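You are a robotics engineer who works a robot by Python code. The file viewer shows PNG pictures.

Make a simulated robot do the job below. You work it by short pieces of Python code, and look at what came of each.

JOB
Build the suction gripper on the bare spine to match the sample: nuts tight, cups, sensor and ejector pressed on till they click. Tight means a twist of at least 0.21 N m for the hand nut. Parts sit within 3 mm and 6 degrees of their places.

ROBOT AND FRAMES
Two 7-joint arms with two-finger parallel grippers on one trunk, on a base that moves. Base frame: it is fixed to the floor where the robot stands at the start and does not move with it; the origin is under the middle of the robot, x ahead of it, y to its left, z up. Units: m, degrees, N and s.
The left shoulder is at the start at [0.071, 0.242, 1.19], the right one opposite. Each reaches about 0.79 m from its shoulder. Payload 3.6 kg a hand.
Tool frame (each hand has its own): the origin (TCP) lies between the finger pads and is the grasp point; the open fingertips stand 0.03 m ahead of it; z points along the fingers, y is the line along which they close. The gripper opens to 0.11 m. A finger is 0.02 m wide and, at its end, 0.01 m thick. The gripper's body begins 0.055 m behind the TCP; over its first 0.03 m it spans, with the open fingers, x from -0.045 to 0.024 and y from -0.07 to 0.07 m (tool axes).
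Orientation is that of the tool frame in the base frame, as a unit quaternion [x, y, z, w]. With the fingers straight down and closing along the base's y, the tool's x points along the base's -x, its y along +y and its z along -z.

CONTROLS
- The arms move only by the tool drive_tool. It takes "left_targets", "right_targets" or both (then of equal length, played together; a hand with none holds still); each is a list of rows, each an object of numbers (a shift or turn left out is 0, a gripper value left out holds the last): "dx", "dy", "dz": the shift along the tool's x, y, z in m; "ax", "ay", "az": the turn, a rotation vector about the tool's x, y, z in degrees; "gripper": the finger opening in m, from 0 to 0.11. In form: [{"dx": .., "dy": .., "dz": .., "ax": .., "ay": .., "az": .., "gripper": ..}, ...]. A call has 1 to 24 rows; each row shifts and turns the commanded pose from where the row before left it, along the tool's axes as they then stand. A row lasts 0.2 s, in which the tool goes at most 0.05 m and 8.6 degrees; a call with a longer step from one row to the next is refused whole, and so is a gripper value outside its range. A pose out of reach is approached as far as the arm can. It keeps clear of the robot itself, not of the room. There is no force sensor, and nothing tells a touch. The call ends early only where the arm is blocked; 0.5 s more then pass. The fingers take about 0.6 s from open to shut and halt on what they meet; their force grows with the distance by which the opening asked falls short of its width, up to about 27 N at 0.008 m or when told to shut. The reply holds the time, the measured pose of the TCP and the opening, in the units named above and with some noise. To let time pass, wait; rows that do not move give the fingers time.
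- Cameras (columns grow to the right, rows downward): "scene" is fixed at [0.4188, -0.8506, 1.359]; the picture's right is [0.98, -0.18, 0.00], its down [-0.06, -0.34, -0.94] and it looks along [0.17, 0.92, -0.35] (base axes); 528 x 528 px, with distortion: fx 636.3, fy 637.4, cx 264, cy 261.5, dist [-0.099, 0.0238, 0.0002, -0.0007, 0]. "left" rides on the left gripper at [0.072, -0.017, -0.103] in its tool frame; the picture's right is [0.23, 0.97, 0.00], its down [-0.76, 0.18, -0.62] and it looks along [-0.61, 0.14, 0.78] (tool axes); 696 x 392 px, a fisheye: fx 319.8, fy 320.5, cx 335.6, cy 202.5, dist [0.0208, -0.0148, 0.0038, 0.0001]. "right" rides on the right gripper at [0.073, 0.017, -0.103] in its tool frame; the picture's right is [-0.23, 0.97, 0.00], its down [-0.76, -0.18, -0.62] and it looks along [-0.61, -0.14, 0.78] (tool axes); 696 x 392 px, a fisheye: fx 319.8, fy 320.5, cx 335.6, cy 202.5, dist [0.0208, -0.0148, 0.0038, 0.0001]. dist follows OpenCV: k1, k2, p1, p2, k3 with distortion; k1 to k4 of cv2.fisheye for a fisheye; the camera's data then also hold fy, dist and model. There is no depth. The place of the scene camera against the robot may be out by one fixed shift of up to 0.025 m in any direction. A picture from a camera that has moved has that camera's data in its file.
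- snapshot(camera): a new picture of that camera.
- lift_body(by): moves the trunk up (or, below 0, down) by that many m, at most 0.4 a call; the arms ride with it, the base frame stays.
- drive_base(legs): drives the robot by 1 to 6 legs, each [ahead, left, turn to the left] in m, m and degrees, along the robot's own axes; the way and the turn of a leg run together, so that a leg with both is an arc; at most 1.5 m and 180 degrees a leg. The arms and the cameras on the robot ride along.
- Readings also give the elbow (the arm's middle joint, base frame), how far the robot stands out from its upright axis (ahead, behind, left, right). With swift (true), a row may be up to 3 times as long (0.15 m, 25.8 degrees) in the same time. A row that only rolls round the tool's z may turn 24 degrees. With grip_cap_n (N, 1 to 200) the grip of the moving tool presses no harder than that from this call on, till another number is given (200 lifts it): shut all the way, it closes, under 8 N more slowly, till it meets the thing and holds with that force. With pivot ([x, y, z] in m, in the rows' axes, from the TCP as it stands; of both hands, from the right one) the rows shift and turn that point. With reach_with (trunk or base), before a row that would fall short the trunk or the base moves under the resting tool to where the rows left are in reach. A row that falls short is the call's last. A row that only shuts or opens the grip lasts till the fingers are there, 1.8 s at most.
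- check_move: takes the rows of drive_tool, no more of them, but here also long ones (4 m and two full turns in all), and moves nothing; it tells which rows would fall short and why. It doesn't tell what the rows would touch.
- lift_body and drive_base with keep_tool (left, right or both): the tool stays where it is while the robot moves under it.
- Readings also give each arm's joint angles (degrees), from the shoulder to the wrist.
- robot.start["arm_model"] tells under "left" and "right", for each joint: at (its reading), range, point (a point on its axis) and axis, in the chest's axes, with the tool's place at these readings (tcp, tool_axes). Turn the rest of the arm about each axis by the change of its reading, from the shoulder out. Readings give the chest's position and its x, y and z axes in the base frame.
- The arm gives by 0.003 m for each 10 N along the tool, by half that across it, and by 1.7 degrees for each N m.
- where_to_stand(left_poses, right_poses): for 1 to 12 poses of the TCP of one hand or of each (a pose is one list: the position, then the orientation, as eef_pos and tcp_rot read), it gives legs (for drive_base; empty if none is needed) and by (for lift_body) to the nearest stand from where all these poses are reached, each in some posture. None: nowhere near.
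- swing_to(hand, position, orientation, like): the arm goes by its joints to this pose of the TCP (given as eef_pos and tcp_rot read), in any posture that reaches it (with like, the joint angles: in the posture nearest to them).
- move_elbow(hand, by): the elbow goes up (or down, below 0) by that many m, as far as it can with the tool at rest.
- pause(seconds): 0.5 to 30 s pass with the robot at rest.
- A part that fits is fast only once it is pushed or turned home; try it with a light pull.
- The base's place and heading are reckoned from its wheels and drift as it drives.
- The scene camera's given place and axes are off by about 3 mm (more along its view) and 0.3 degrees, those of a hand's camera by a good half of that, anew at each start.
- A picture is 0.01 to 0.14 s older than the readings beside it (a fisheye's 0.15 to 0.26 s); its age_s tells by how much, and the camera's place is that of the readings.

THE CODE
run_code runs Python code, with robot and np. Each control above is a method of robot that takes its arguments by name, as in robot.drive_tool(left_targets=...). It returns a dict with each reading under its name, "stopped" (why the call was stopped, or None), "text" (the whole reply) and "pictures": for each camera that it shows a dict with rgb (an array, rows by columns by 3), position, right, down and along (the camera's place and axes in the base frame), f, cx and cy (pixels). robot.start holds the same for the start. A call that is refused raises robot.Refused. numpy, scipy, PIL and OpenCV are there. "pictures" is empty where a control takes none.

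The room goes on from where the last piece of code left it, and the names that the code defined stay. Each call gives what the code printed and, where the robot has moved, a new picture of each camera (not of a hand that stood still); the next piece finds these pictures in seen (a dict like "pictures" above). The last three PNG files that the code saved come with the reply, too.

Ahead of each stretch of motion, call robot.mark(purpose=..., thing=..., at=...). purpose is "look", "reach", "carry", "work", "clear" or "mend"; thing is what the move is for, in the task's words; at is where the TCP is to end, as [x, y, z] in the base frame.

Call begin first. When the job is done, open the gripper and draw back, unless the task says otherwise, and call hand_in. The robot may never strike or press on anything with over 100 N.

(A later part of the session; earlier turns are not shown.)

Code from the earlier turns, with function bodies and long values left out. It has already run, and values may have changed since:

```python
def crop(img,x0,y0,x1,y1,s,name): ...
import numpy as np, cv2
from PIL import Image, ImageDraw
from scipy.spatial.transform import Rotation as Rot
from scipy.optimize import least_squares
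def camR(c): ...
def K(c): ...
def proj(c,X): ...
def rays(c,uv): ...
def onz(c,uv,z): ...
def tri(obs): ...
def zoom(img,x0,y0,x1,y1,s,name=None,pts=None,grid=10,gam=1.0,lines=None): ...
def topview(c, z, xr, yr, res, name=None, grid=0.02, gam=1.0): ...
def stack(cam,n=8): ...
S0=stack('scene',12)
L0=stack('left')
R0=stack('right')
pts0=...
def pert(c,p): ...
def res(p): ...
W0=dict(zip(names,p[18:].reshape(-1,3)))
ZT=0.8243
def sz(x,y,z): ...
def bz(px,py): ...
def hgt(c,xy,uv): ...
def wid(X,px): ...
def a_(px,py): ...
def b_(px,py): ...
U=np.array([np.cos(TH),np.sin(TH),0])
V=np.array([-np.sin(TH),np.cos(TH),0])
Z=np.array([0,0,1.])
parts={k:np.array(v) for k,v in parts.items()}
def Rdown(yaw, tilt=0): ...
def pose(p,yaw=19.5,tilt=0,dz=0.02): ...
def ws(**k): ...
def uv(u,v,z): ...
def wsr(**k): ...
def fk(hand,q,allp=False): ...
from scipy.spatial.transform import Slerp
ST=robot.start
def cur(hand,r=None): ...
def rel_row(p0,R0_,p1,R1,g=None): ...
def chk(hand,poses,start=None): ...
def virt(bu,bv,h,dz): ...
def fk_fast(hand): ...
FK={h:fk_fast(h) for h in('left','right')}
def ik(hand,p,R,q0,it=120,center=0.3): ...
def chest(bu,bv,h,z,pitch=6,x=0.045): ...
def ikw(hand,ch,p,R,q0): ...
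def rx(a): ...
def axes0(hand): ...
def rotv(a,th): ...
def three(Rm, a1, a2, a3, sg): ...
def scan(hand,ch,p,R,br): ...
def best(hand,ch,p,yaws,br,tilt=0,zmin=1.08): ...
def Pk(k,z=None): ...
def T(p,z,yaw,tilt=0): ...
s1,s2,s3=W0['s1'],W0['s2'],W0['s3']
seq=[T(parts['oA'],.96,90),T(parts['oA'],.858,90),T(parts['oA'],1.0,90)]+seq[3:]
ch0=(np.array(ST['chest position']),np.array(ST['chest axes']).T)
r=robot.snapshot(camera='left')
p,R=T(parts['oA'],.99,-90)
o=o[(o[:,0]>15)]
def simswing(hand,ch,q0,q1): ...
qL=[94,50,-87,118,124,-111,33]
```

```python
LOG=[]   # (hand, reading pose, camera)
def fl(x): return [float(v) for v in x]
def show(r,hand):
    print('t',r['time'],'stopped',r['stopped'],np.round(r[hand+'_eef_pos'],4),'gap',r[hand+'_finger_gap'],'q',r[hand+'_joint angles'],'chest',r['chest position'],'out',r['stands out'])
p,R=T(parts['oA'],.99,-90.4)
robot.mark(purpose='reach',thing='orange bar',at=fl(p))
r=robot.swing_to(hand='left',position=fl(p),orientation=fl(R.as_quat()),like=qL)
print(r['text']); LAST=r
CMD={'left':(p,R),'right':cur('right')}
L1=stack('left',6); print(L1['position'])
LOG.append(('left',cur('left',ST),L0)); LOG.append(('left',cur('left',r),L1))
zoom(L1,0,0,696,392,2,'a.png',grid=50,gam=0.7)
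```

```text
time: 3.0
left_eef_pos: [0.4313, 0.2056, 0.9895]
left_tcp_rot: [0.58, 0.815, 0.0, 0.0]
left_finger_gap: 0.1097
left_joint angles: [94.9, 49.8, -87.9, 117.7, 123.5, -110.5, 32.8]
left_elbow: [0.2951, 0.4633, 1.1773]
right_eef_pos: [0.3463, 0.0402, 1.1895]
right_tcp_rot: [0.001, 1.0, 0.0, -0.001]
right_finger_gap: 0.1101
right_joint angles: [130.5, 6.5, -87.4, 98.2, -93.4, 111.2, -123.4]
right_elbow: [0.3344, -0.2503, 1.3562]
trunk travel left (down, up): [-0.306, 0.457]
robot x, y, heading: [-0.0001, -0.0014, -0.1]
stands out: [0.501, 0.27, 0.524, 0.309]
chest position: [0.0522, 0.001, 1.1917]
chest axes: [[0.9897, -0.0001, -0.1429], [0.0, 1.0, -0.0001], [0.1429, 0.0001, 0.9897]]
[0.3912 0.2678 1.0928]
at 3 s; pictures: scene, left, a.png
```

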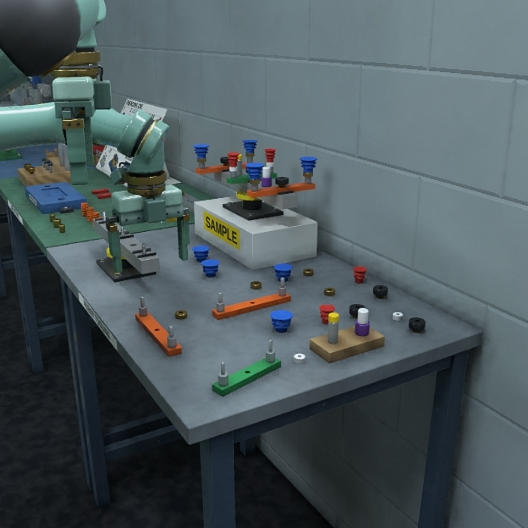

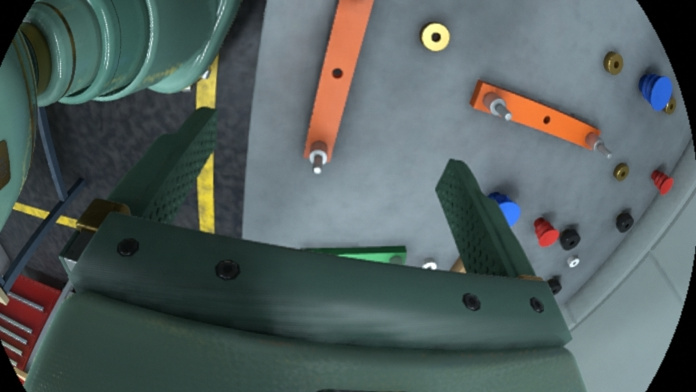

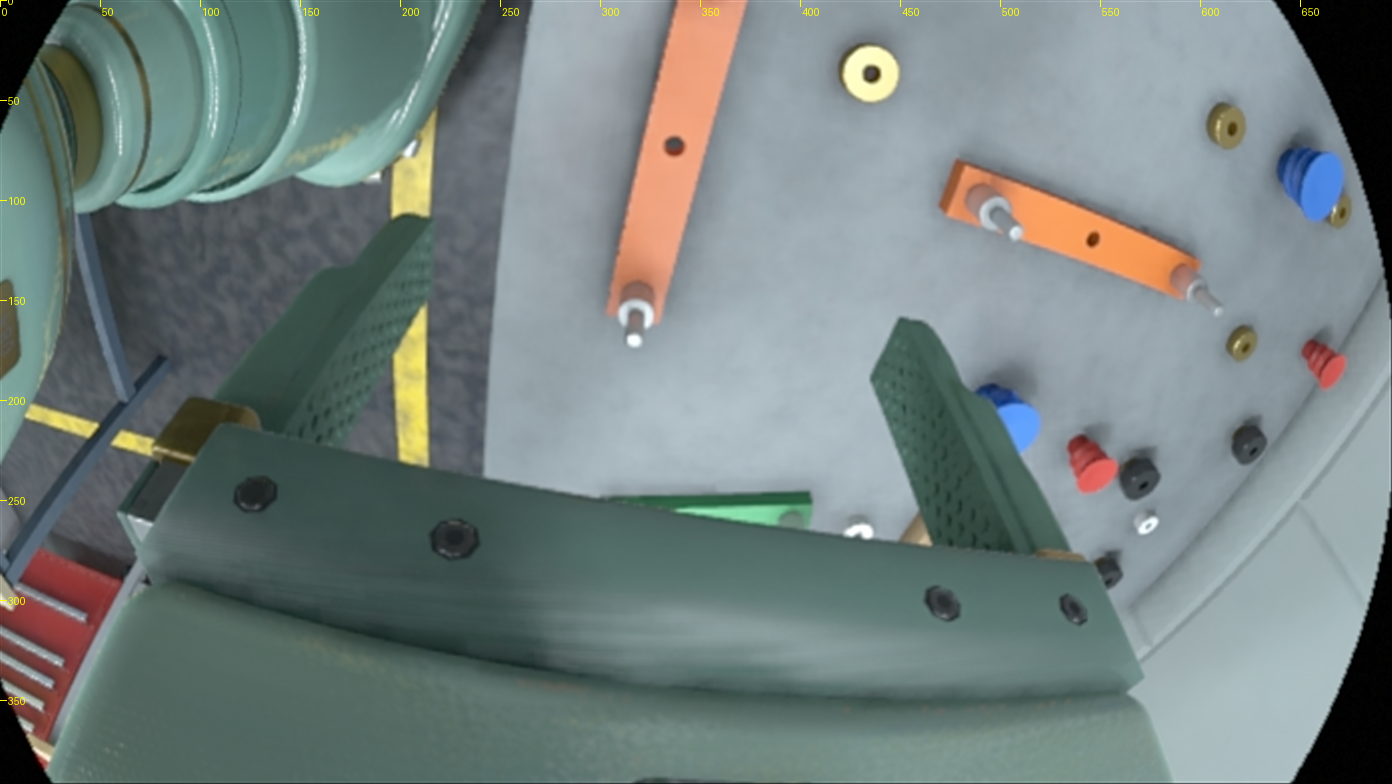

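```python
def planeview(c,o,e1,e2,r1,r2,res,name=None,grid=0.05,gam=1.0):
    a=np.arange(r1[0],r1[1],res); b=np.arange(r2[1],r2[0],-res); AA,BB=np.meshgrid(a,b)
    X=o+AA.ravel()[:,None]*e1+BB.ravel()[:,None]*e2; q=proj(c,X).astype(np.float32)
    img=255*(np.clip(np.asarray(c['rgb'],np.float32),0,255)/255)**gam
    im=Image.fromarray(np.clip(cv2.remap(img,q[:,0].reshape(AA.shape),q[:,1].reshape(AA.shape),cv2.INTER_CUBIC),0,255).astype(np.uint8)); d=ImageDraw.Draw(im)
    if grid:
        for x in np.arange(np.ceil(r1[0]/grid)*grid,r1[1],grid): s=(x-r1[0])/res; d.line([(s,0),(s,8)],fill=(255,255,0)); d.text((s-10,10),'%.3f'%x,fill=(255,255,0))
        for y in np.arange(np.ceil(r2[0]/grid)*grid,r2[1],grid): s=(r2[1]-y)/res; d.line([(0,s),(8,s)],fill=(255,255,0)); d.text((10,s-5),'%.3f'%y,fill=(255,255,0))
    if name: im.save(name)
    return im
dh=L1['position']*[1,1,0]; dh/=np.linalg.norm(dh); e1=np.cross(Z,dh)
planeview(L1,np.zeros(3),e1,Z,(-.4,.3),(-.3,1.2),0.002,'a.png',gam=0.7)
zoom(L1,290,10,620,190,4.5,'b.png',grid=20)
zoom(L1,520,40,696,330,4,'c.png',grid=20,gam=0.7)
```

```text
at 3 s; pictures: a.png, b.png, c.png
```

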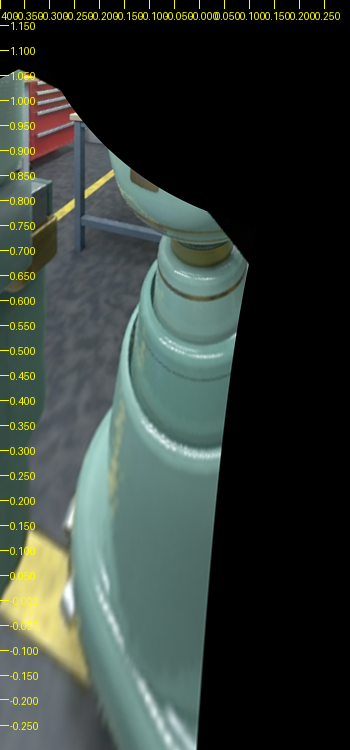

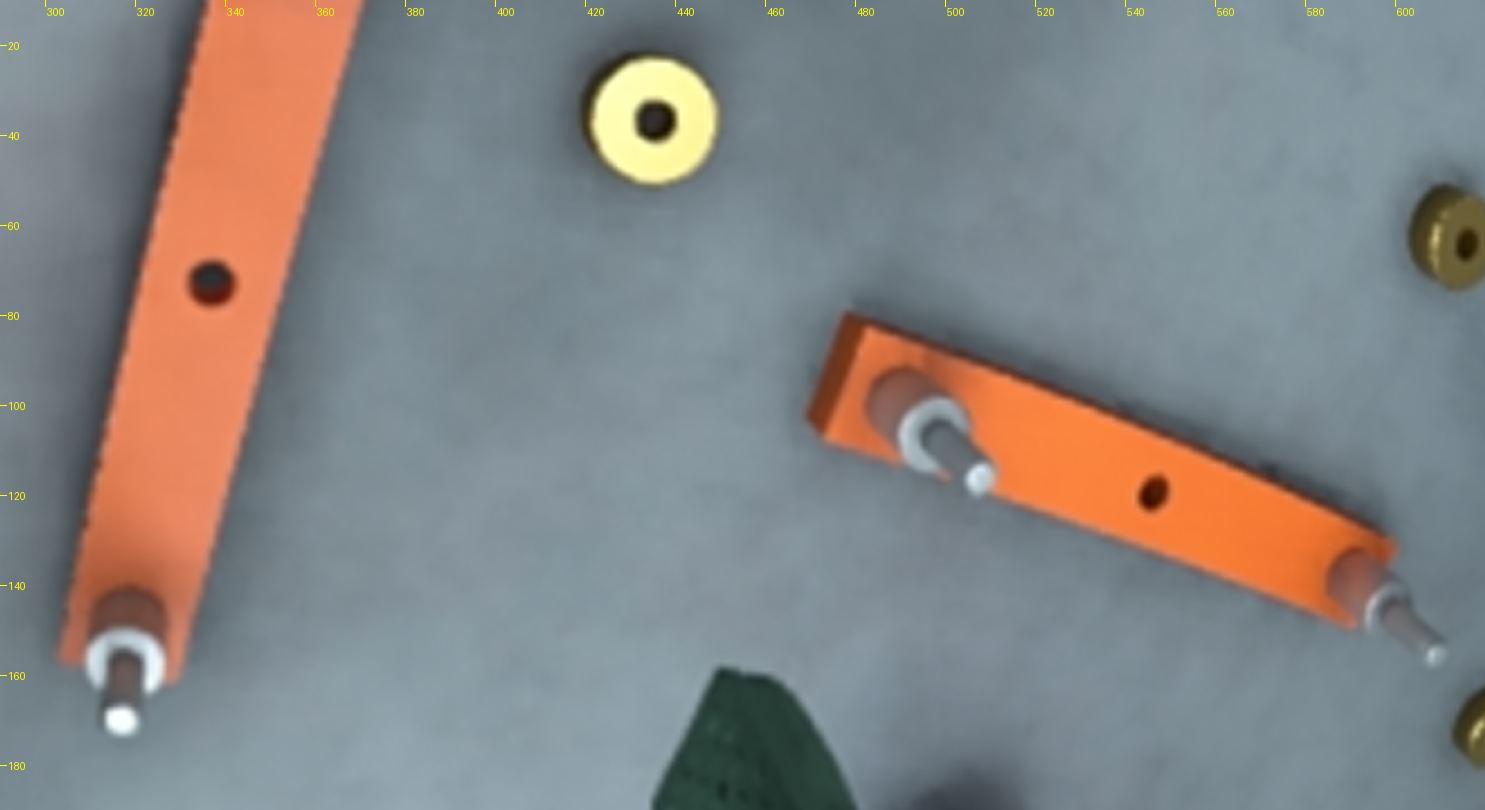

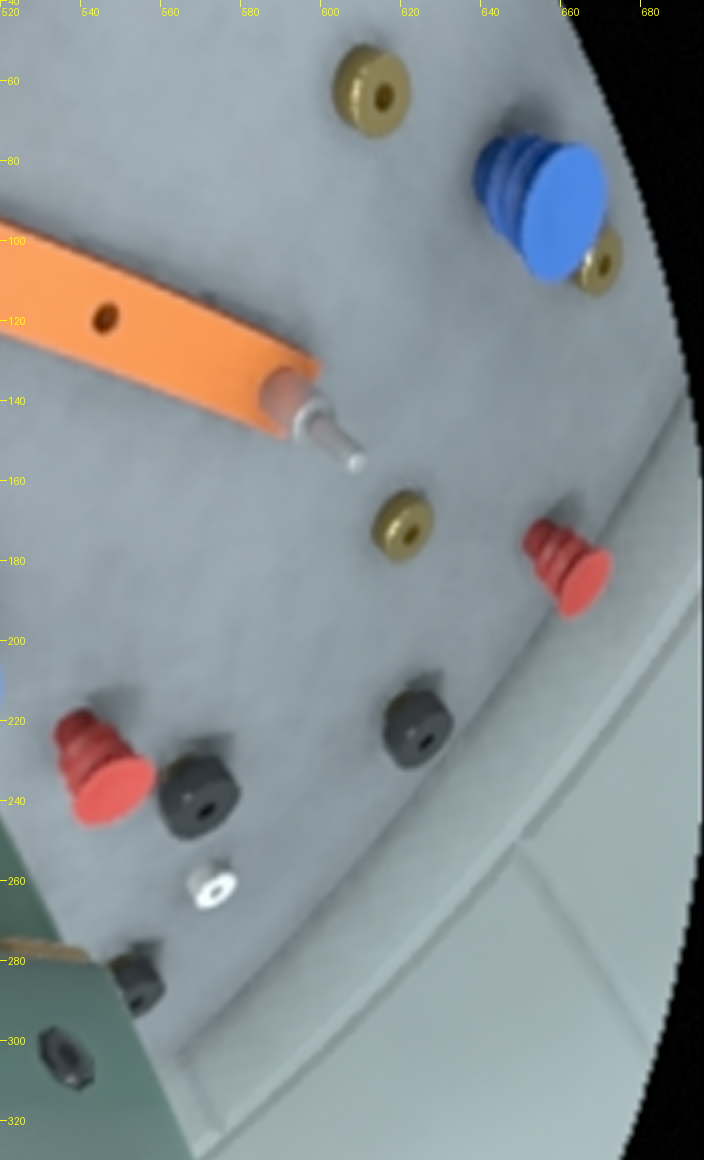

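```python
def pertc(c,p):
    # correction in the camera's own frame
    c=dict(c); R=camR(c); c['position']=c['position']+R@p[:3]; M=R@Rot.from_rotvec(p[3:6]).as_matrix()
    c['right'],c['down'],c['along']=M.T; return c
VIEWS=dict(L=('left',L0),R=('right',R0),S=('scene',S0),L1=('left',L1))
OBS={k:dict(v) for k,v in pts0.items()}
def add(view,**d):
    for k,v in d.items(): OBS.setdefault(k.replace('_p','+').replace('_m','-'),{})[view]=v
add('L1',oA=(337.1,72.9),oA_m=(316.9,170.0),br1=(435.6,36.8),oB=(546.3,119.4),oB_m=(507.8,116.4),oB_p=(608.9,155.8),br2=(616,64.3),bD=(661,92.8),br3=(671,106),br4=(622.5,173.8),r2=(666.3,185.5),n2=(626.5,225.3),n1=(571.5,242.5),r1=(548.8,238),w2=(574,262.8),n3=(553.8,290.8),wall=(650,250))
add('S',oB_p=(282.1,277.4),bD=bz(141,93),br3=bz(345,119),br4=bz(515,274),w2=bz(1059,470),r1=bz(493,419),r2=bz(755,109),n1=bz(737,412),n2=bz(921,260),n3=bz(1214,521),wall=(412.5,269.4))
def ba(verbose=True,sig=0.3):
    names=[n for n in OBS if len(OBS[n])>=2]; idx=dict(left=0,right=1,scene=2)
    X0=np.array([tri([(VIEWS[k][1],np.array(v)) for k,v in OBS[n].items()])[0] for n in names])
    def res(p):
        cc={k:pertc(c,p[6*idx[h]:6*idx[h]+6]) for k,(h,c) in VIEWS.items()}; X=p[18:].reshape(-1,3); r=[]
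        for n,x in zip(names,X):
            for k,v in OBS[n].items(): r+=list((proj(cc[k],x)[0]-v)/(sig if n!='wall' else 2))
        for i in range(2): r+=list(p[6*i:6*i+3]/0.0015)+list(p[6*i+3:6*i+6]/np.radians(.2))
        r+=list(p[12:15]/0.015)+list(p[15:18]/np.radians(.3))
        return np.array(r)
    sol=least_squares(res,np.r_[np.zeros(18),X0.ravel()],x_scale='jac'); p=sol.x
    sd=np.sqrt(np.diag(np.linalg.inv(sol.jac.T@sol.jac)))
    print('rms',np.sqrt(np.mean(sol.fun**2)),np.abs(sol.fun).max())
    for i in range(3): print(np.round(p[6*i:6*i+3]*1000,1),np.round(np.degrees(p[6*i+3:6*i+6]),2),'sd',np.round(sd[6*i:6*i+3]*1000,1))
    W=dict(zip(names,p[18:].reshape(-1,3)))
    if verbose:
        for n in names: print(n,np.round(W[n],4),np.round([W[n]@U,W[n]@V],4))
    return W,{h:p[6*i:6*i+6] for h,i in idx.items()}
W,CAL=ba()
c=pertc(L1,CAL['left'])
topview(c,W['oA'][2],(0.39,0.51),(0.17,0.31),0.00015,'a.png',grid=0.01)
for q in[(693,137),(644,208),(565,303)]:
    X=onz(c,np.array(q),ZT); print('back edge',X@U,X@V)
```

```text
rms 0.4913943732586767 1.7647515242158818
[-0.3  1.6  1.9] [-0.07  0.08 -0.17] sd [1.  0.9 1.1]
[ 0.7  0.1 -0.7] [-0.23  0.12  0.11] sd [1.  1.1 1.1]
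[ 9.5  7.  13.7] [0.   0.19 0.03] sd [3.6 3.1 5.1]
oA [0.4321 0.2066 0.8363] [0.4763 0.0505]
oA+ [0.4084 0.274  0.8738] [0.4765 0.122 ]
oA- [0.4555 0.1389 0.8737] [ 0.4757 -0.0211]
br1 [0.4803 0.2773 0.8345] [0.5453 0.1011]
g [0.5688 0.0285 0.8368] [ 0.5457 -0.1631]
bA [0.6573 0.1873 0.8558] [ 0.6821 -0.0429]
bB [0.5595 0.4823 0.8562] [0.6884 0.2679]
bC [0.5481 0.5826 0.8565] [0.7111 0.3663]
br2 [0.647  0.3956 0.8353] [0.742 0.157]
hE [0.3937 0.4967 0.9034] [0.537  0.3368]
hS [0.3473 0.6286 0.9034] [0.5372 0.4766]
c1 [0.4102 0.3923 0.9027] [0.5176 0.2329]
c2 [0.4475 0.4048 0.9041] [0.557  0.2322]
w1 [0.6625 0.067  0.8348] [ 0.6469 -0.158 ]
oB [0.6214 0.2924 0.8371] [0.6833 0.0682]
oB- [0.5556 0.2661 0.8736] [0.6126 0.0654]
g- [ 5.261e-01 -2.000e-04  8.741e-01] [ 0.4959 -0.1758]
g+ [0.6108 0.0573 0.8739] [ 0.5949 -0.1499]
s1 [0.4169 0.4314 0.9261] [0.5369 0.2675]
s2 [0.3698 0.5613 0.9265] [0.5359 0.4056]
s3 [0.3236 0.6932 0.9268] [0.5364 0.5455]
oB+ [0.6874 0.3179 0.8747] [0.7541 0.0702]
bD [0.7121 0.425  0.8561] [0.8131 0.163 ]
br3 [0.7759 0.4481 0.8353] [0.881  0.1634]
br4 [0.7916 0.3314 0.8354] [0.8568 0.0482]
r2 [0.8735 0.3829 0.8561] [0.9512 0.0693]
n2 [0.8893 0.2958 0.8464] [ 0.937 -0.018]
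n1 [0.8122 0.2145 0.846 ] [ 0.8373 -0.0689]
r1 [0.7476 0.2008 0.8564] [ 0.7718 -0.0603]
w2 [0.8861 0.1911 0.8353] [ 0.899  -0.1156]
n3 [0.9005 0.1353 0.8464] [ 0.894  -0.1731]
wall [0.9631 0.3076 0.8766] [ 1.0105 -0.0316]
back edge 1.0101286098817939 0.15593912990986028
back edge 0.9947746207382444 0.010013243297736006
back edge 1.0049648382042844 -0.23568497973459893
at 3 s; pictures: a.png
```

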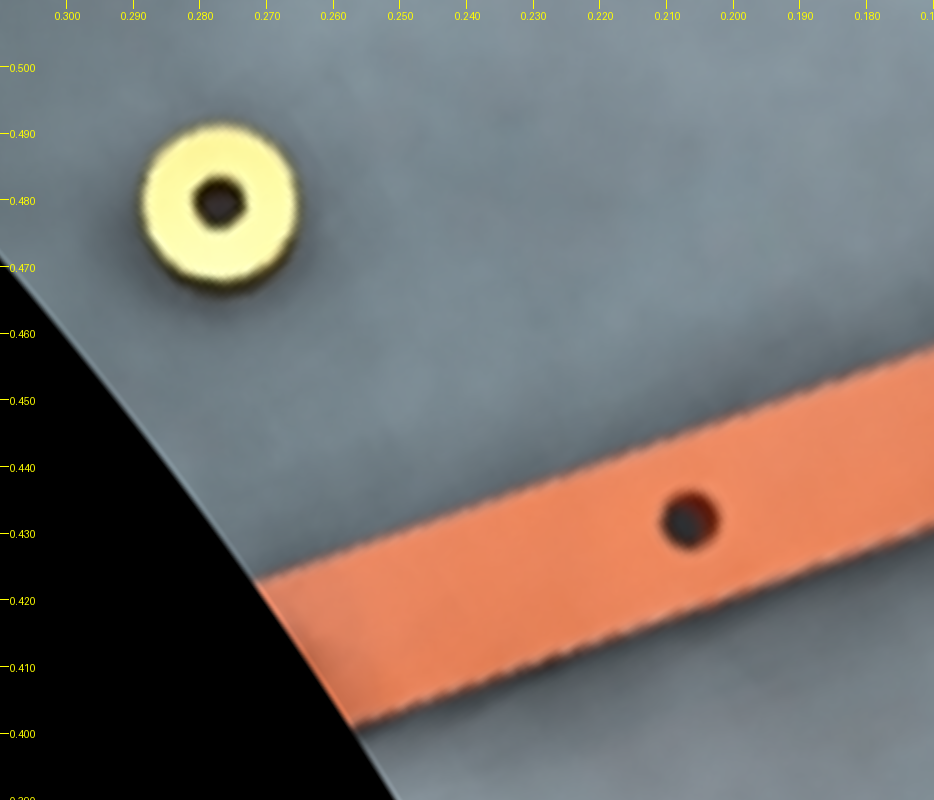

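```python
S1=stack('scene',10)
def tool_cam(c,pose):
    p,R=pose; Rm=R.as_matrix(); c=dict(c); M=Rm.T@camR(c); c['position']=Rm.T@(c['position']-p); c['right'],c['down'],c['along']=M.T; return c
for h,po,c in LOG+[('right',cur('right',ST),R0)]:
    t=tool_cam(c,po); print(h,np.round(t['position'],4),np.round(camR(t).T,4).tolist())
tips=np.array([[x,y,.03] for y in(-.055,.055) for x in(.01,-.01)])
tl=tool_cam(pertc(L1,CAL['left']),cur('left',LAST)); tr=tool_cam(pertc(R0,CAL['right']),cur('right',ST))
print(proj(tl,tips),proj(tr,tips))
def side(ims,name):
    Wd=sum(i.width for i in ims); H=max(i.height for i in ims); o=Image.new('RGB',(Wd,H)); x=0
    for i in ims: o.paste(i,(x,0)); x+=i.width
    o.save(name)
side([zoom(L0,180,95,240,165,10,pts=proj(tl,tips),gam=.6),zoom(L0,420,145,480,215,10,pts=proj(tl,tips),gam=.6)],'a.png')
side([zoom(R0,195,145,255,215,10,pts=proj(tr,tips),gam=.6),zoom(R0,430,95,490,165,10,pts=proj(tr,tips),gam=.6)],'b.png')
p,R=cur('left',LAST); tips2=np.r_[tips,tips*[1,.065/.055,1]]
zoom(S1,95,165,205,275,9,'c.png',pts=proj(pertc(S1,CAL['scene']),R.apply(tips2)+p),gam=.7)
```

```text
left [ 0.0732 -0.0163 -0.1047] [[0.2257, 0.9742, 0.0022], [-0.7627, 0.1781, -0.6217], [-0.6061, 0.1386, 0.7832]]
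left [ 0.0719 -0.0175 -0.1033] [[0.2268, 0.9739, -0.0036], [-0.7623, 0.1753, -0.6231], [-0.6062, 0.1441, 0.7821]]
right [ 0.0731  0.0179 -0.1031] [[-0.2245, 0.9745, 0.0008], [-0.7609, -0.1748, -0.6249], [-0.6088, -0.1409, 0.7807]]
[[223.05923512 104.07070997]
 [220.92445258 142.07955453]
 [449.43756402 152.21313038]
 [434.05739973 184.21559661]] [[220.64612955 156.62466704]
 [235.7876314  187.77833159]
 [443.22213929 110.06377616]
 [445.23620597 147.0691915 ]]
at 3 s; pictures: a.png, b.png, c.png
```

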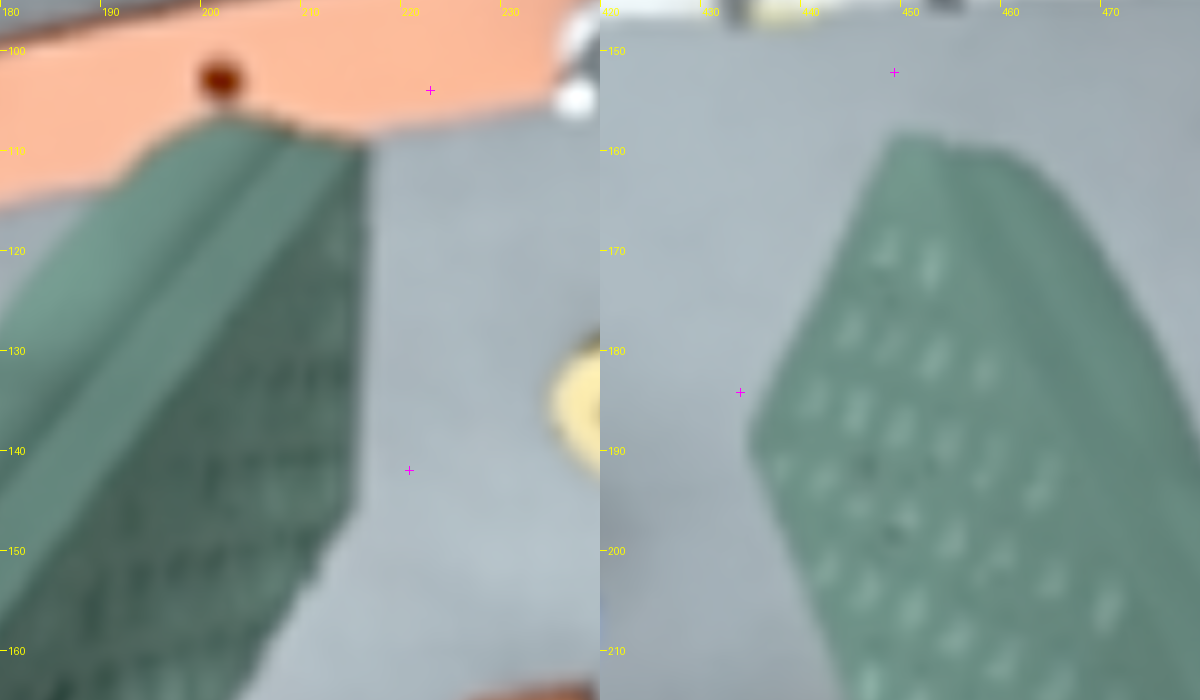

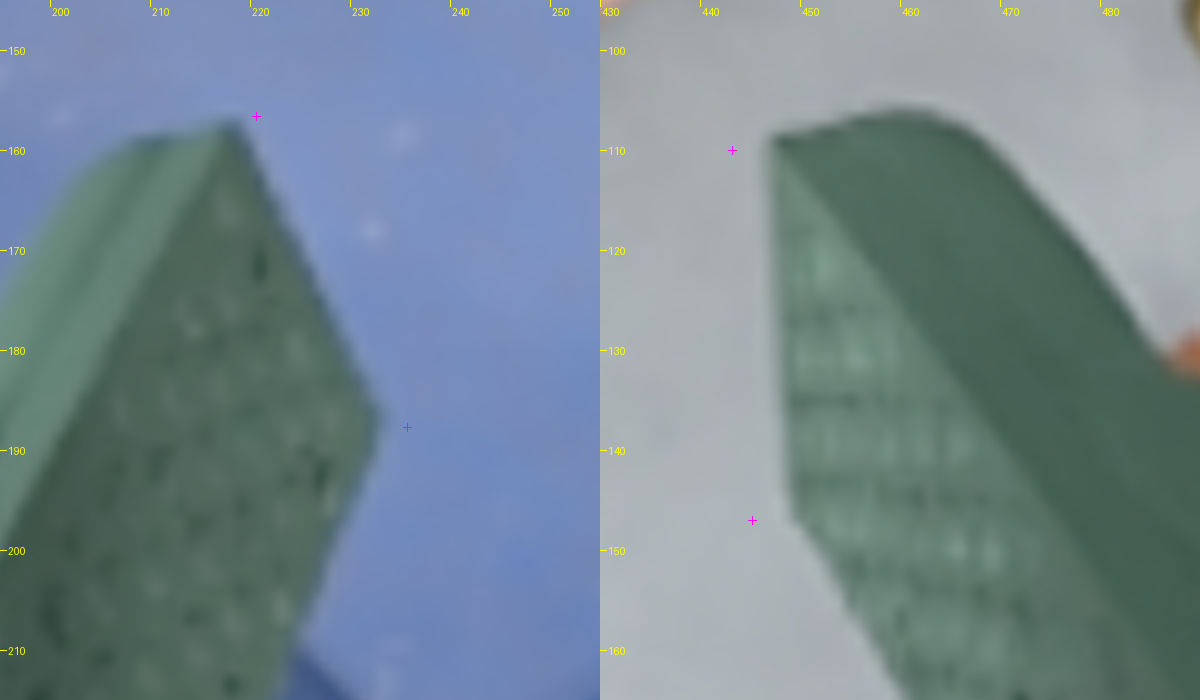

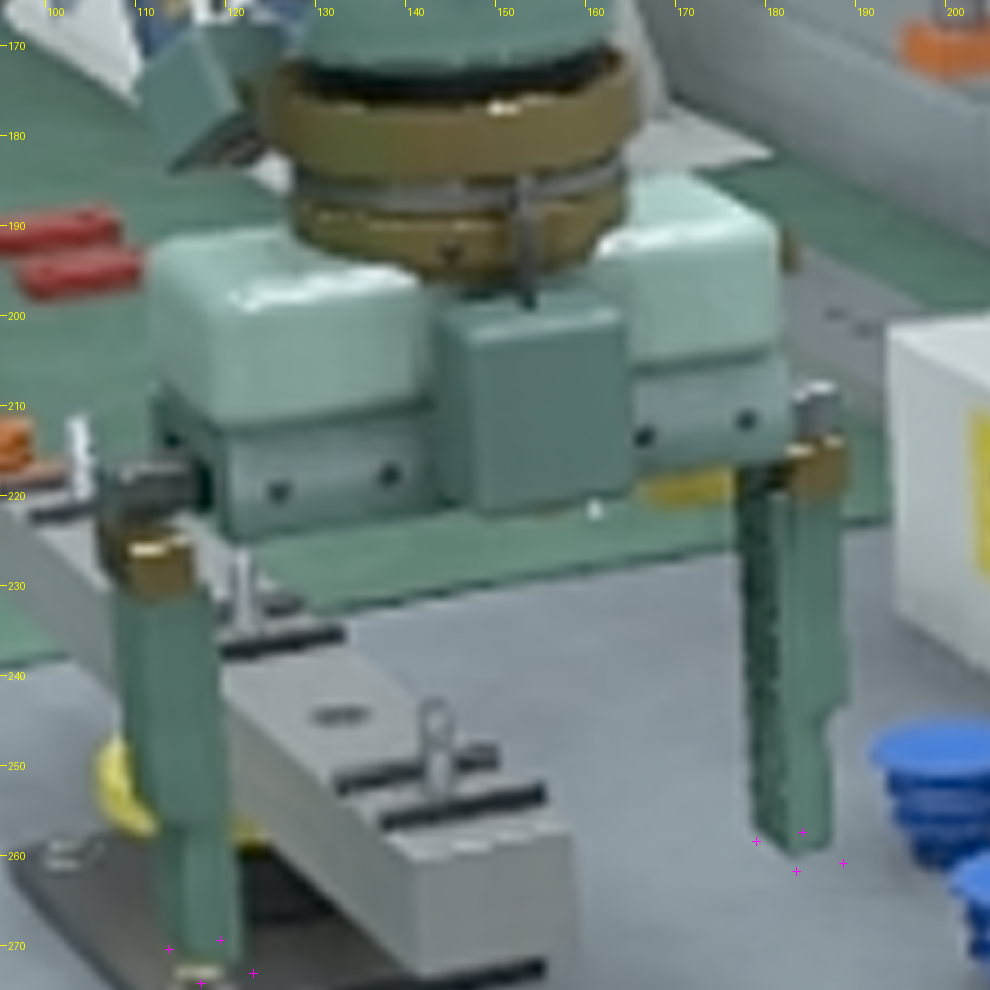

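```python
print(seen['left']['position'] if 'left' in seen else None)
for i in range(4):
    r=robot.pause(seconds=0.5); cl=robot.snapshot(camera='left')['pictures']['left']; cr=robot.snapshot(camera='right')['pictures']['right']
    print(r['left_eef_pos'],r['left_tcp_rot'],cl['position'],cl['along'],r['left_joint angles'],'|',r['right_eef_pos'],cr['position'],cr['along'],r['chest position'])
    LOG.append(('left',cur('left',r),cl)); LOG.append(('right',cur('right',r),cr))
for h,po,c in LOG:
    t=tool_cam(c,po); print(h,np.round(t['position'],4),np.round(camR(t).T,4).tolist())
LAST=r
```

```text
[0.3912 0.2678 1.0928]
[0.4315, 0.2056, 0.9896] [0.58, 0.815, 0.0, 0.0] [0.3913 0.2679 1.0928] [ 0.335  -0.5259 -0.7818] [94.8, 49.8, -87.8, 117.7, 123.5, -110.5, 32.8] | [0.3465, 0.0402, 1.1893] [0.2737 0.0582 1.2926] [ 0.6065 -0.1422 -0.7822] [0.0524, 0.001, 1.1917]
[0.4315, 0.2057, 0.9895] [0.58, 0.815, 0.0, 0.0] [0.3914 0.268  1.0928] [ 0.335  -0.5258 -0.7818] [94.8, 49.8, -87.8, 117.7, 123.5, -110.5, 32.8] | [0.3466, 0.0402, 1.1893] [0.2737 0.0582 1.2926] [ 0.6065 -0.1423 -0.7822] [0.0525, 0.001, 1.1917]
[0.4315, 0.2057, 0.9895] [0.58, 0.815, 0.0, 0.0] [0.3914 0.268  1.0928] [ 0.335  -0.5258 -0.7818] [94.8, 49.8, -87.8, 117.7, 123.5, -110.5, 32.8] | [0.3465, 0.0402, 1.1893] [0.2737 0.0582 1.2926] [ 0.6065 -0.1422 -0.7822] [0.0525, 0.001, 1.1917]
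[0.4315, 0.2057, 0.9895] [0.58, 0.815, 0.0, 0.0] [0.3914 0.268  1.0928] [ 0.335  -0.5258 -0.7818] [94.8, 49.8, -87.8, 117.7, 123.5, -110.5, 32.8] | [0.3465, 0.0402, 1.1893] [0.2737 0.0582 1.2926] [ 0.6065 -0.1422 -0.7822] [0.0524, 0.001, 1.1917]
left [ 0.0732 -0.0163 -0.1047] [[0.2257, 0.9742, 0.0022], [-0.7627, 0.1781, -0.6217], [-0.6061, 0.1386, 0.7832]]
left [ 0.0719 -0.0175 -0.1033] [[0.2268, 0.9739, -0.0036], [-0.7623, 0.1753, -0.6231], [-0.6062, 0.1441, 0.7821]]
left [ 0.072  -0.0176 -0.1032] [[0.2274, 0.9738, -0.0032], [-0.7618, 0.1758, -0.6235], [-0.6066, 0.1442, 0.7818]]
right [ 0.073   0.0179 -0.1032] [[-0.2245, 0.9745, 0.001], [-0.7612, -0.1748, -0.6245], [-0.6084, -0.141, 0.781]]
left [ 0.072  -0.0175 -0.1033] [[0.2276, 0.9738, -0.0031], [-0.7618, 0.1761, -0.6234], [-0.6065, 0.1442, 0.7819]]
right [ 0.0731  0.0179 -0.1032] [[-0.2246, 0.9744, 0.0011], [-0.7612, -0.1748, -0.6245], [-0.6084, -0.1411, 0.781]]
left [ 0.072  -0.0175 -0.1033] [[0.2276, 0.9738, -0.0031], [-0.7618, 0.1761, -0.6234], [-0.6065, 0.1442, 0.7819]]
right [ 0.073   0.0179 -0.1032] [[-0.2245, 0.9745, 0.0011], [-0.7612, -0.1747, -0.6245], [-0.6084, -0.141, 0.781]]
left [ 0.072  -0.0175 -0.1033] [[0.2275, 0.9738, -0.0032], [-0.7618, 0.176, -0.6234], [-0.6065, 0.1443, 0.7819]]
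right [ 0.073   0.0179 -0.1032] [[-0.2245, 0.9745, 0.0011], [-0.7612, -0.1747, -0.6245], [-0.6084, -0.141, 0.781]]
at 5 s; pictures: scene
```

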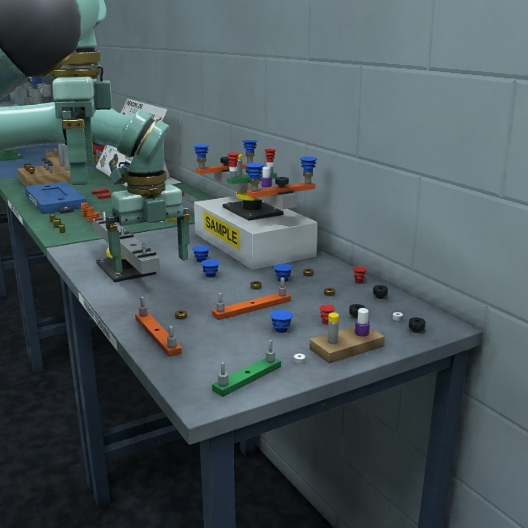

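```python
def mount(hand):
    s=-1 if hand=='left' else 1; pos=np.array([0.0725,s*0.0169,-0.1033])
    a=np.array([-0.607,-s*0.1415,0.782]); a/=np.linalg.norm(a); rr=np.cross(Z,a); rr/=np.linalg.norm(rr); rr*=np.sign(rr[1]); d=np.cross(a,rr)
    return pos,np.array([rr,d,a]).T
MOUNT={h:mount(h) for h in('left','right')}
def handpose(hand,c):
    pos,M=MOUNT[hand]; R=camR(c)@M.T; return c['position']-R@pos,Rot.from_matrix(R)
def nomcam(hand):
    c=dict(L0); pos,M=MOUNT[hand]; c['position']=pos; c['right'],c['down'],c['along']=M.T; return c
print(MOUNT['left'][1].T, handpose('left',L1)[0],handpose('left',L1)[1].as_quat())
FING=dict(left=[(217,109.5),(215.7,145.3),(449.3,158.2),(434.7,189)],right=[(218.5,157),(233.2,186.8),(446.7,108.5),(448.8,146)])
def ba(verbose=True,sig=0.3):
    names=[n for n in OBS if len(OBS[n])>=2]; idx=dict(left=0,right=1,scene=2)
    X0=np.array([tri([(VIEWS[k][1],np.array(v)) for k,v in OBS[n].items()])[0] for n in names])
    hp=handpose('left',L1)
    def res(p):
        cc={k:pertc(c,p[6*idx[h]:6*idx[h]+6]) for k,(h,c) in VIEWS.items()}; X=p[22:].reshape(-1,3); r=[]
        for n,x in zip(names,X):
            for k,v in OBS[n].items(): r+=list((proj(cc[k],x)[0]-v)/(sig if n!='wall' else 2))
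        tz,hw,hg,x0=p[18:22]; tp=np.array([[x+x0,y,tz] for y in(-hg,hg) for x in(hw,-hw)])
        for h in('left','right'): r+=list(((proj(pertc(nomcam(h),p[6*idx[h]:6*idx[h]+6]),tp)-FING[h])/0.5).ravel())
        r+=list(((proj(cc['S'],hp[1].apply(tp[2:])+hp[0])-[(178.8,257.3),(183,260.3)])/0.6).ravel())
        r+=[(tz-.03)/.003,(hw-.01)/.002,(hg-.055)/.0005,x0/0.0002]
        for i in range(2): r+=list(p[6*i:6*i+3]/0.0015)+list(p[6*i+3:6*i+6]/np.radians(.2))
        r+=list(p[12:15]/0.015)+list(p[15:18]/np.radians(.3))
        return np.array(r)
    sol=least_squares(res,np.r_[np.zeros(18),.03,.01,.055,0,X0.ravel()],x_scale='jac'); p=sol.x
    sd=np.sqrt(np.diag(np.linalg.inv(sol.jac.T@sol.jac)))
    print('rms',np.sqrt(np.mean(sol.fun**2)),np.abs(sol.fun).max(),'finger',np.round(p[18:22],4),np.round(sd[18:22],4))
    for i in range(3): print(np.round(p[6*i:6*i+3]*1000,1),np.round(np.degrees(p[6*i+3:6*i+6]),2),'sd',np.round(sd[6*i:6*i+3]*1000,1))
    W=dict(zip(names,p[22:].reshape(-1,3)))
    if verbose:
        for n in names:
            if verbose is True or n in verbose: print(n,np.round(W[n],4),np.round([W[n]@U,W[n]@V],4))
    return W,{h:p[6*i:6*i+6] for h,i in idx.items()},p[18]
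W,CAL,TIPZ=ba(['oA','oA+','oA-','br1','oB','hE','hS','s1','s2','s3','bA','n2'])
```

```text
[[ 0.22702673  0.97388853 -0.        ]
 [-0.76158264  0.17753533 -0.6232761 ]
 [-0.60700144  0.14150034  0.78200186]] [0.43120561 0.20504623 0.98948366] [5.79895414e-01 8.14688984e-01 1.68641777e-03 5.69021805e-04]
rms 0.5374927870906637 2.0054591958933563 finger [0.0276 0.0096 0.0556 0.    ] [0.0011 0.0001 0.0002 0.0002]
[0.8 0.5 2.3] [-0.16  0.09 -0.26] sd [0.2 0.7 0.8]
[ 1.4  1.3 -0.2] [-0.16  0.12 -0.06] sd [0.2 0.7 0.9]
[12.9  5.9 12. ] [-0.08  0.08  0.01] sd [2.4 2.6 3.6]
oA [0.4328 0.2071 0.8349] [0.4771 0.0508]
oA+ [0.4089 0.2748 0.8725] [0.4772 0.1225]
oA- [0.4564 0.1393 0.8725] [ 0.4767 -0.021 ]
br1 [0.4809 0.2781 0.8331] [0.5462 0.1016]
bA [0.6586 0.1882 0.8545] [ 0.6836 -0.0425]
hE [0.3937 0.4979 0.9019] [0.5373 0.3379]
hS [0.347  0.6298 0.9019] [0.5373 0.4779]
oB [0.6224 0.2934 0.8356] [0.6846 0.0688]
s1 [0.4171 0.4325 0.9247] [0.5375 0.2685]
s2 [0.3696 0.5625 0.9251] [0.5361 0.4069]
s3 [0.3231 0.6946 0.9253] [0.5364 0.5469]
n2 [0.891  0.2972 0.8448] [ 0.9391 -0.0172]
at 5 s; pictures: none, as the robot has not moved
```

```python
ZT=0.825
def cam(hand,n=4):
    c=stack(hand,n); c['raw']=dict(c); c2=pertc(c,CAL[hand])
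    if hand!='scene': c2['hand']=handpose(hand,c)
    return c2
def true_pose(hand): return handpose(hand,robot.snapshot(camera=hand)['pictures'][hand])
def plan(p0,R0_,wps,vmax=0.044,acc=0.018,wmax=8.0):
    # wps: dicts p, R (optional), g (optional), r (corner radius), v (speed cap of the leg, m/row)
    P=[np.array(p0)]+[np.array(w['p'],float) for w in wps]; n=len(wps); dense=[P[0]]; key=[0]; leg=[0]
    for i in range(1,n+1):
        if i<n:
            a=P[i]-P[i-1]; b=P[i+1]-P[i]; la,lb=np.linalg.norm(a),np.linalg.norm(b); r=wps[i-1].get('r',0.03)
            ra=min(r,np.linalg.norm(P[i]-dense[-1])*0.999); rb=min(r,lb*(0.5 if i<n-1 else 0.9)); A=P[i]-a/(la+1e-12)*ra; B=P[i]+b/(lb+1e-12)*rb
            s=dense[-1]
            for t in np.linspace(0,1,41)[1:]: dense.append(s+(A-s)*t); leg.append(i-1)
            for k,t in enumerate(np.linspace(0,1,21)[1:]):
                dense.append((1-t)**2*A+2*t*(1-t)*P[i]+t*t*B); leg.append(i-1 if k<10 else i)
                if k==9: key.append(len(dense)-1)
        else:
            s=dense[-1]
            for t in np.linspace(0,1,41)[1:]: dense.append(s+(P[i]-s)*t); leg.append(i-1)
            key.append(len(dense)-1)
    D=np.array(dense); ds=np.linalg.norm(np.diff(D,axis=0),axis=1)+1e-7; S=np.r_[0,np.cumsum(ds)]
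    ks=[0]; kR=[R0_]
    for i,w in enumerate(wps):
        if w.get('R') is not None: ks.append(S[key[i+1]]); kR.append(w['R'])
    if ks[-1]<S[-1]: ks.append(S[-1]); kR.append(kR[-1])
    sl=Slerp(ks,Rot.concatenate(kR)); RR=sl(np.clip(S,0,ks[-1])); da=np.degrees((RR[:-1].inv()*RR[1:]).magnitude())
    vm=np.array([min(vmax,wps[l].get('v',1)) for l in leg[1:]]); vm=np.minimum(vm,wmax*ds/(da+1e-9))
    v=np.r_[0,np.minimum(vm[:-1],vm[1:]),0]
    for i in range(1,len(v)): v[i]=min(v[i],np.sqrt(v[i-1]**2+2*acc*ds[i-1]))
    for i in range(len(v)-2,-1,-1): v[i]=min(v[i],np.sqrt(v[i+1]**2+2*acc*ds[i]))
    Tm=np.r_[0,np.cumsum(2*ds/(v[:-1]+v[1:]+1e-12))]; N=max(1,int(np.ceil(Tm[-1]-0.05))); out=[]
    for k in range(1,N+1):
        s=np.interp(Tm[-1]*k/N,Tm,S); j=min(np.searchsorted(S,s),len(S)-1)
        out.append((np.array([np.interp(s,S,D[:,a]) for a in range(3)]),sl(min(s,ks[-1])),wps[leg[j]].get('g')))
    return out
def rows_for(hand,wps,start=None,**k):
    p0,Rt=start or true_pose(hand); Rr=Rot.from_quat(LAST[hand+'_tcp_rot']); fix=Rt.inv()*Rr
    pts=plan(p0,Rt,wps,**k); rows=[]; p,R=p0,Rr
    for q,Q,g in pts: rows.append(rel_row(p,R,q,Q*fix,g)); p,R=q,Q*fix
    return rows
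def drive(hand,rows,quiet=False,**kw):
    global LAST
    for i in range(0,len(rows),24):
        r=robot.drive_tool(**{hand+'_targets':rows[i:i+24]},**kw); LAST=r
        if r['stopped']: print('STOPPED',r['stopped']); break
    if not quiet:
        p,R=true_pose(hand); print('t',r['time'],'rows',len(rows),'true',np.round(p,4),'read',r[hand+'_eef_pos'],'ypr',np.round(ypr(R),2),'gap',r[hand+'_finger_gap'],'q',np.round(r[hand+'_joint angles']).astype(int).tolist(),'chest z',r['chest position'][2])
    return r
def ypr(R):
    e=(R*Rot.from_quat([0,1,0,0]).inv()).as_euler('ZYX',degrees=True); return np.array([e[0],-e[1],e[2]])
def go(hand,wps,check=True,cap=None,pre=[],post=[],**k):
    rows=pre+rows_for(hand,wps,**k)+post
    if check:
        t=robot.check_move(**{hand+'_targets':rows[:24]})['text']
        if 'every row' not in t: print('NOT MOVED:',t); return None
    return drive(hand,rows,**({'grip_cap_n':cap} if cap else {}))
d=W['oA+']-W['oA-']; yawA=np.degrees(np.arctan2(d[1],d[0]))-180; print(yawA)
pg=np.array([W['oA'][0],W['oA'][1],ZT+0.0042+TIPZ])
robot.mark(purpose='reach',thing='orange bar',at=fl(pg))
r=go('left',[dict(p=pg+[0,0,.06],R=Rdown(yawA),g=0.045),dict(p=pg,R=Rdown(yawA),v=0.025)])
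c=cam('left'); L2=c
zoom(c,220,0,460,300,4,'a.png',grid=20,pts=proj(c,[W['oA'],W['oA-'],W['br1']]))
```

```text
-70.68631426819859
t 7.0 rows 7 true [0.4321 0.2054 0.8571] read [0.4313, 0.206, 0.8578] ypr [-70.77   0.17  -0.24] gap 0.0449 q [76, 47, -89, 111, 100, -97, 24] chest z 1.1917
at 7 s; pictures: scene, left, a.png
```

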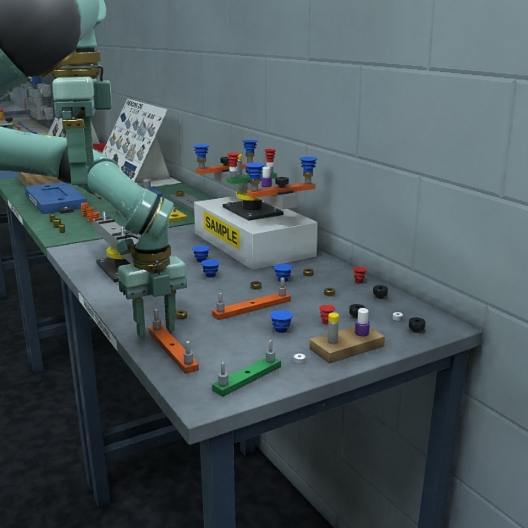

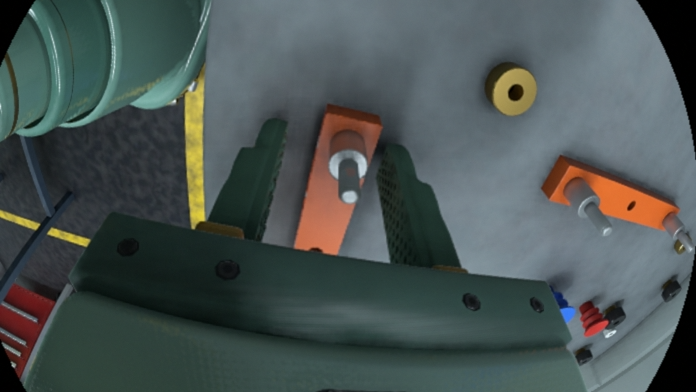

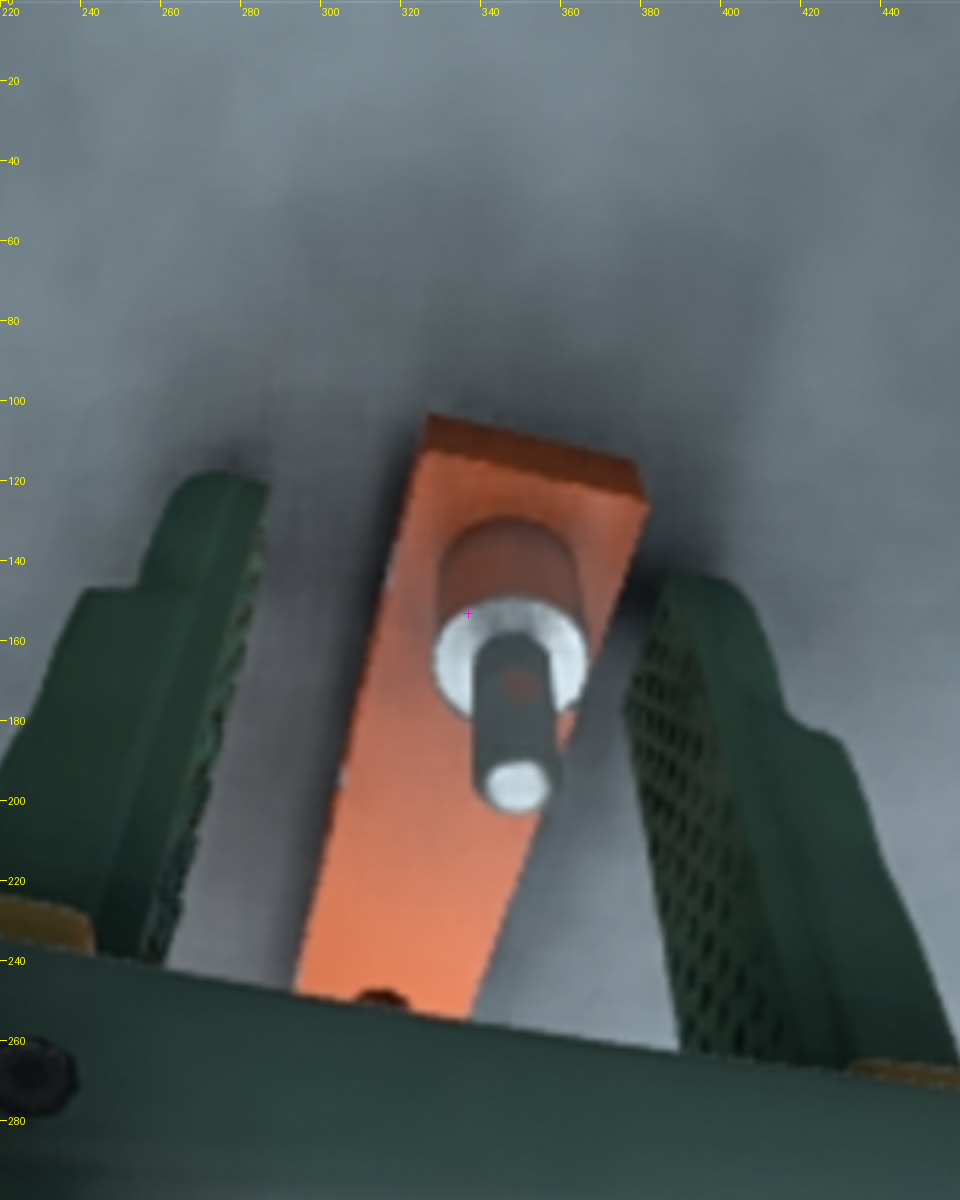

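```python
pts=plan(*handpose('left',L1),[dict(p=pg+[0,0,.06],R=Rdown(yawA),g=0.045),dict(p=pg,R=Rdown(yawA),v=0.025)])
for q,Q,g in pts: print(np.round(q,4),np.round(ypr(Q),2),g)
print(LAST['text'])
S2=cam('scene',8)
d=np.abs(S2['rgb']-S0['rgb']).max(2); Image.fromarray(np.clip(d*4,0,255).astype(np.uint8)).crop((60,120,460,420)).resize((1000,750)).save('b.png')
zoom(S2,110,280,230,390,8,'a.png',gam=.8)
topview(L2,0.835,(0.40,0.50),(0.12,0.24),0.00015,'c.png',grid=0.01)
```

```text
[0.4314 0.2052 0.9825] [-7.087e+01 -5.000e-02  1.800e-01] 0.045
[0.4318 0.2058 0.9614] [-7.081e+01 -4.000e-02  1.200e-01] 0.045
[0.4325 0.2067 0.9294] [-7.072e+01 -1.000e-02  3.000e-02] 0.045
[0.4327 0.207  0.9056] [-70.69  -0.     0.  ] None
[0.4328 0.2071 0.8836] [-70.69  -0.     0.  ] None
[0.4328 0.2071 0.8638] [-70.69  -0.     0.  ] None
[0.4328 0.2071 0.8568] [-70.69  -0.     0.  ] None
time: 7.0
left_eef_pos: [0.4313, 0.206, 0.8578]
left_tcp_rot: [0.579, 0.815, -0.003, 0.0]
left_finger_gap: 0.0449
left_joint angles: [76.3, 47.4, -89.4, 110.9, 100.2, -96.9, 23.5]
left_elbow: [0.2878, 0.4501, 1.1039]
right_eef_pos: [0.3465, 0.0401, 1.1894]
right_tcp_rot: [0.001, 1.0, 0.0, -0.001]
right_finger_gap: 0.1101
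right_joint angles: [130.5, 6.5, -87.5, 98.2, -93.4, 111.2, -123.4]
right_elbow: [0.3344, -0.2503, 1.3562]
left joints allow a turn about the tool's z of: [200.0, -150.0]
trunk travel left (down, up): [-0.306, 0.457]
robot x, y, heading: [-0.0001, -0.0014, -0.1]
stands out: [0.493, 0.27, 0.515, 0.309]
chest position: [0.0524, 0.0009, 1.1917]
chest axes: [[0.9897, 0.0, -0.1431], [0.0, 1.0, -0.0001], [0.1431, 0.0001, 0.9897]]
at 7 s; pictures: b.png, a.png, c.png
```

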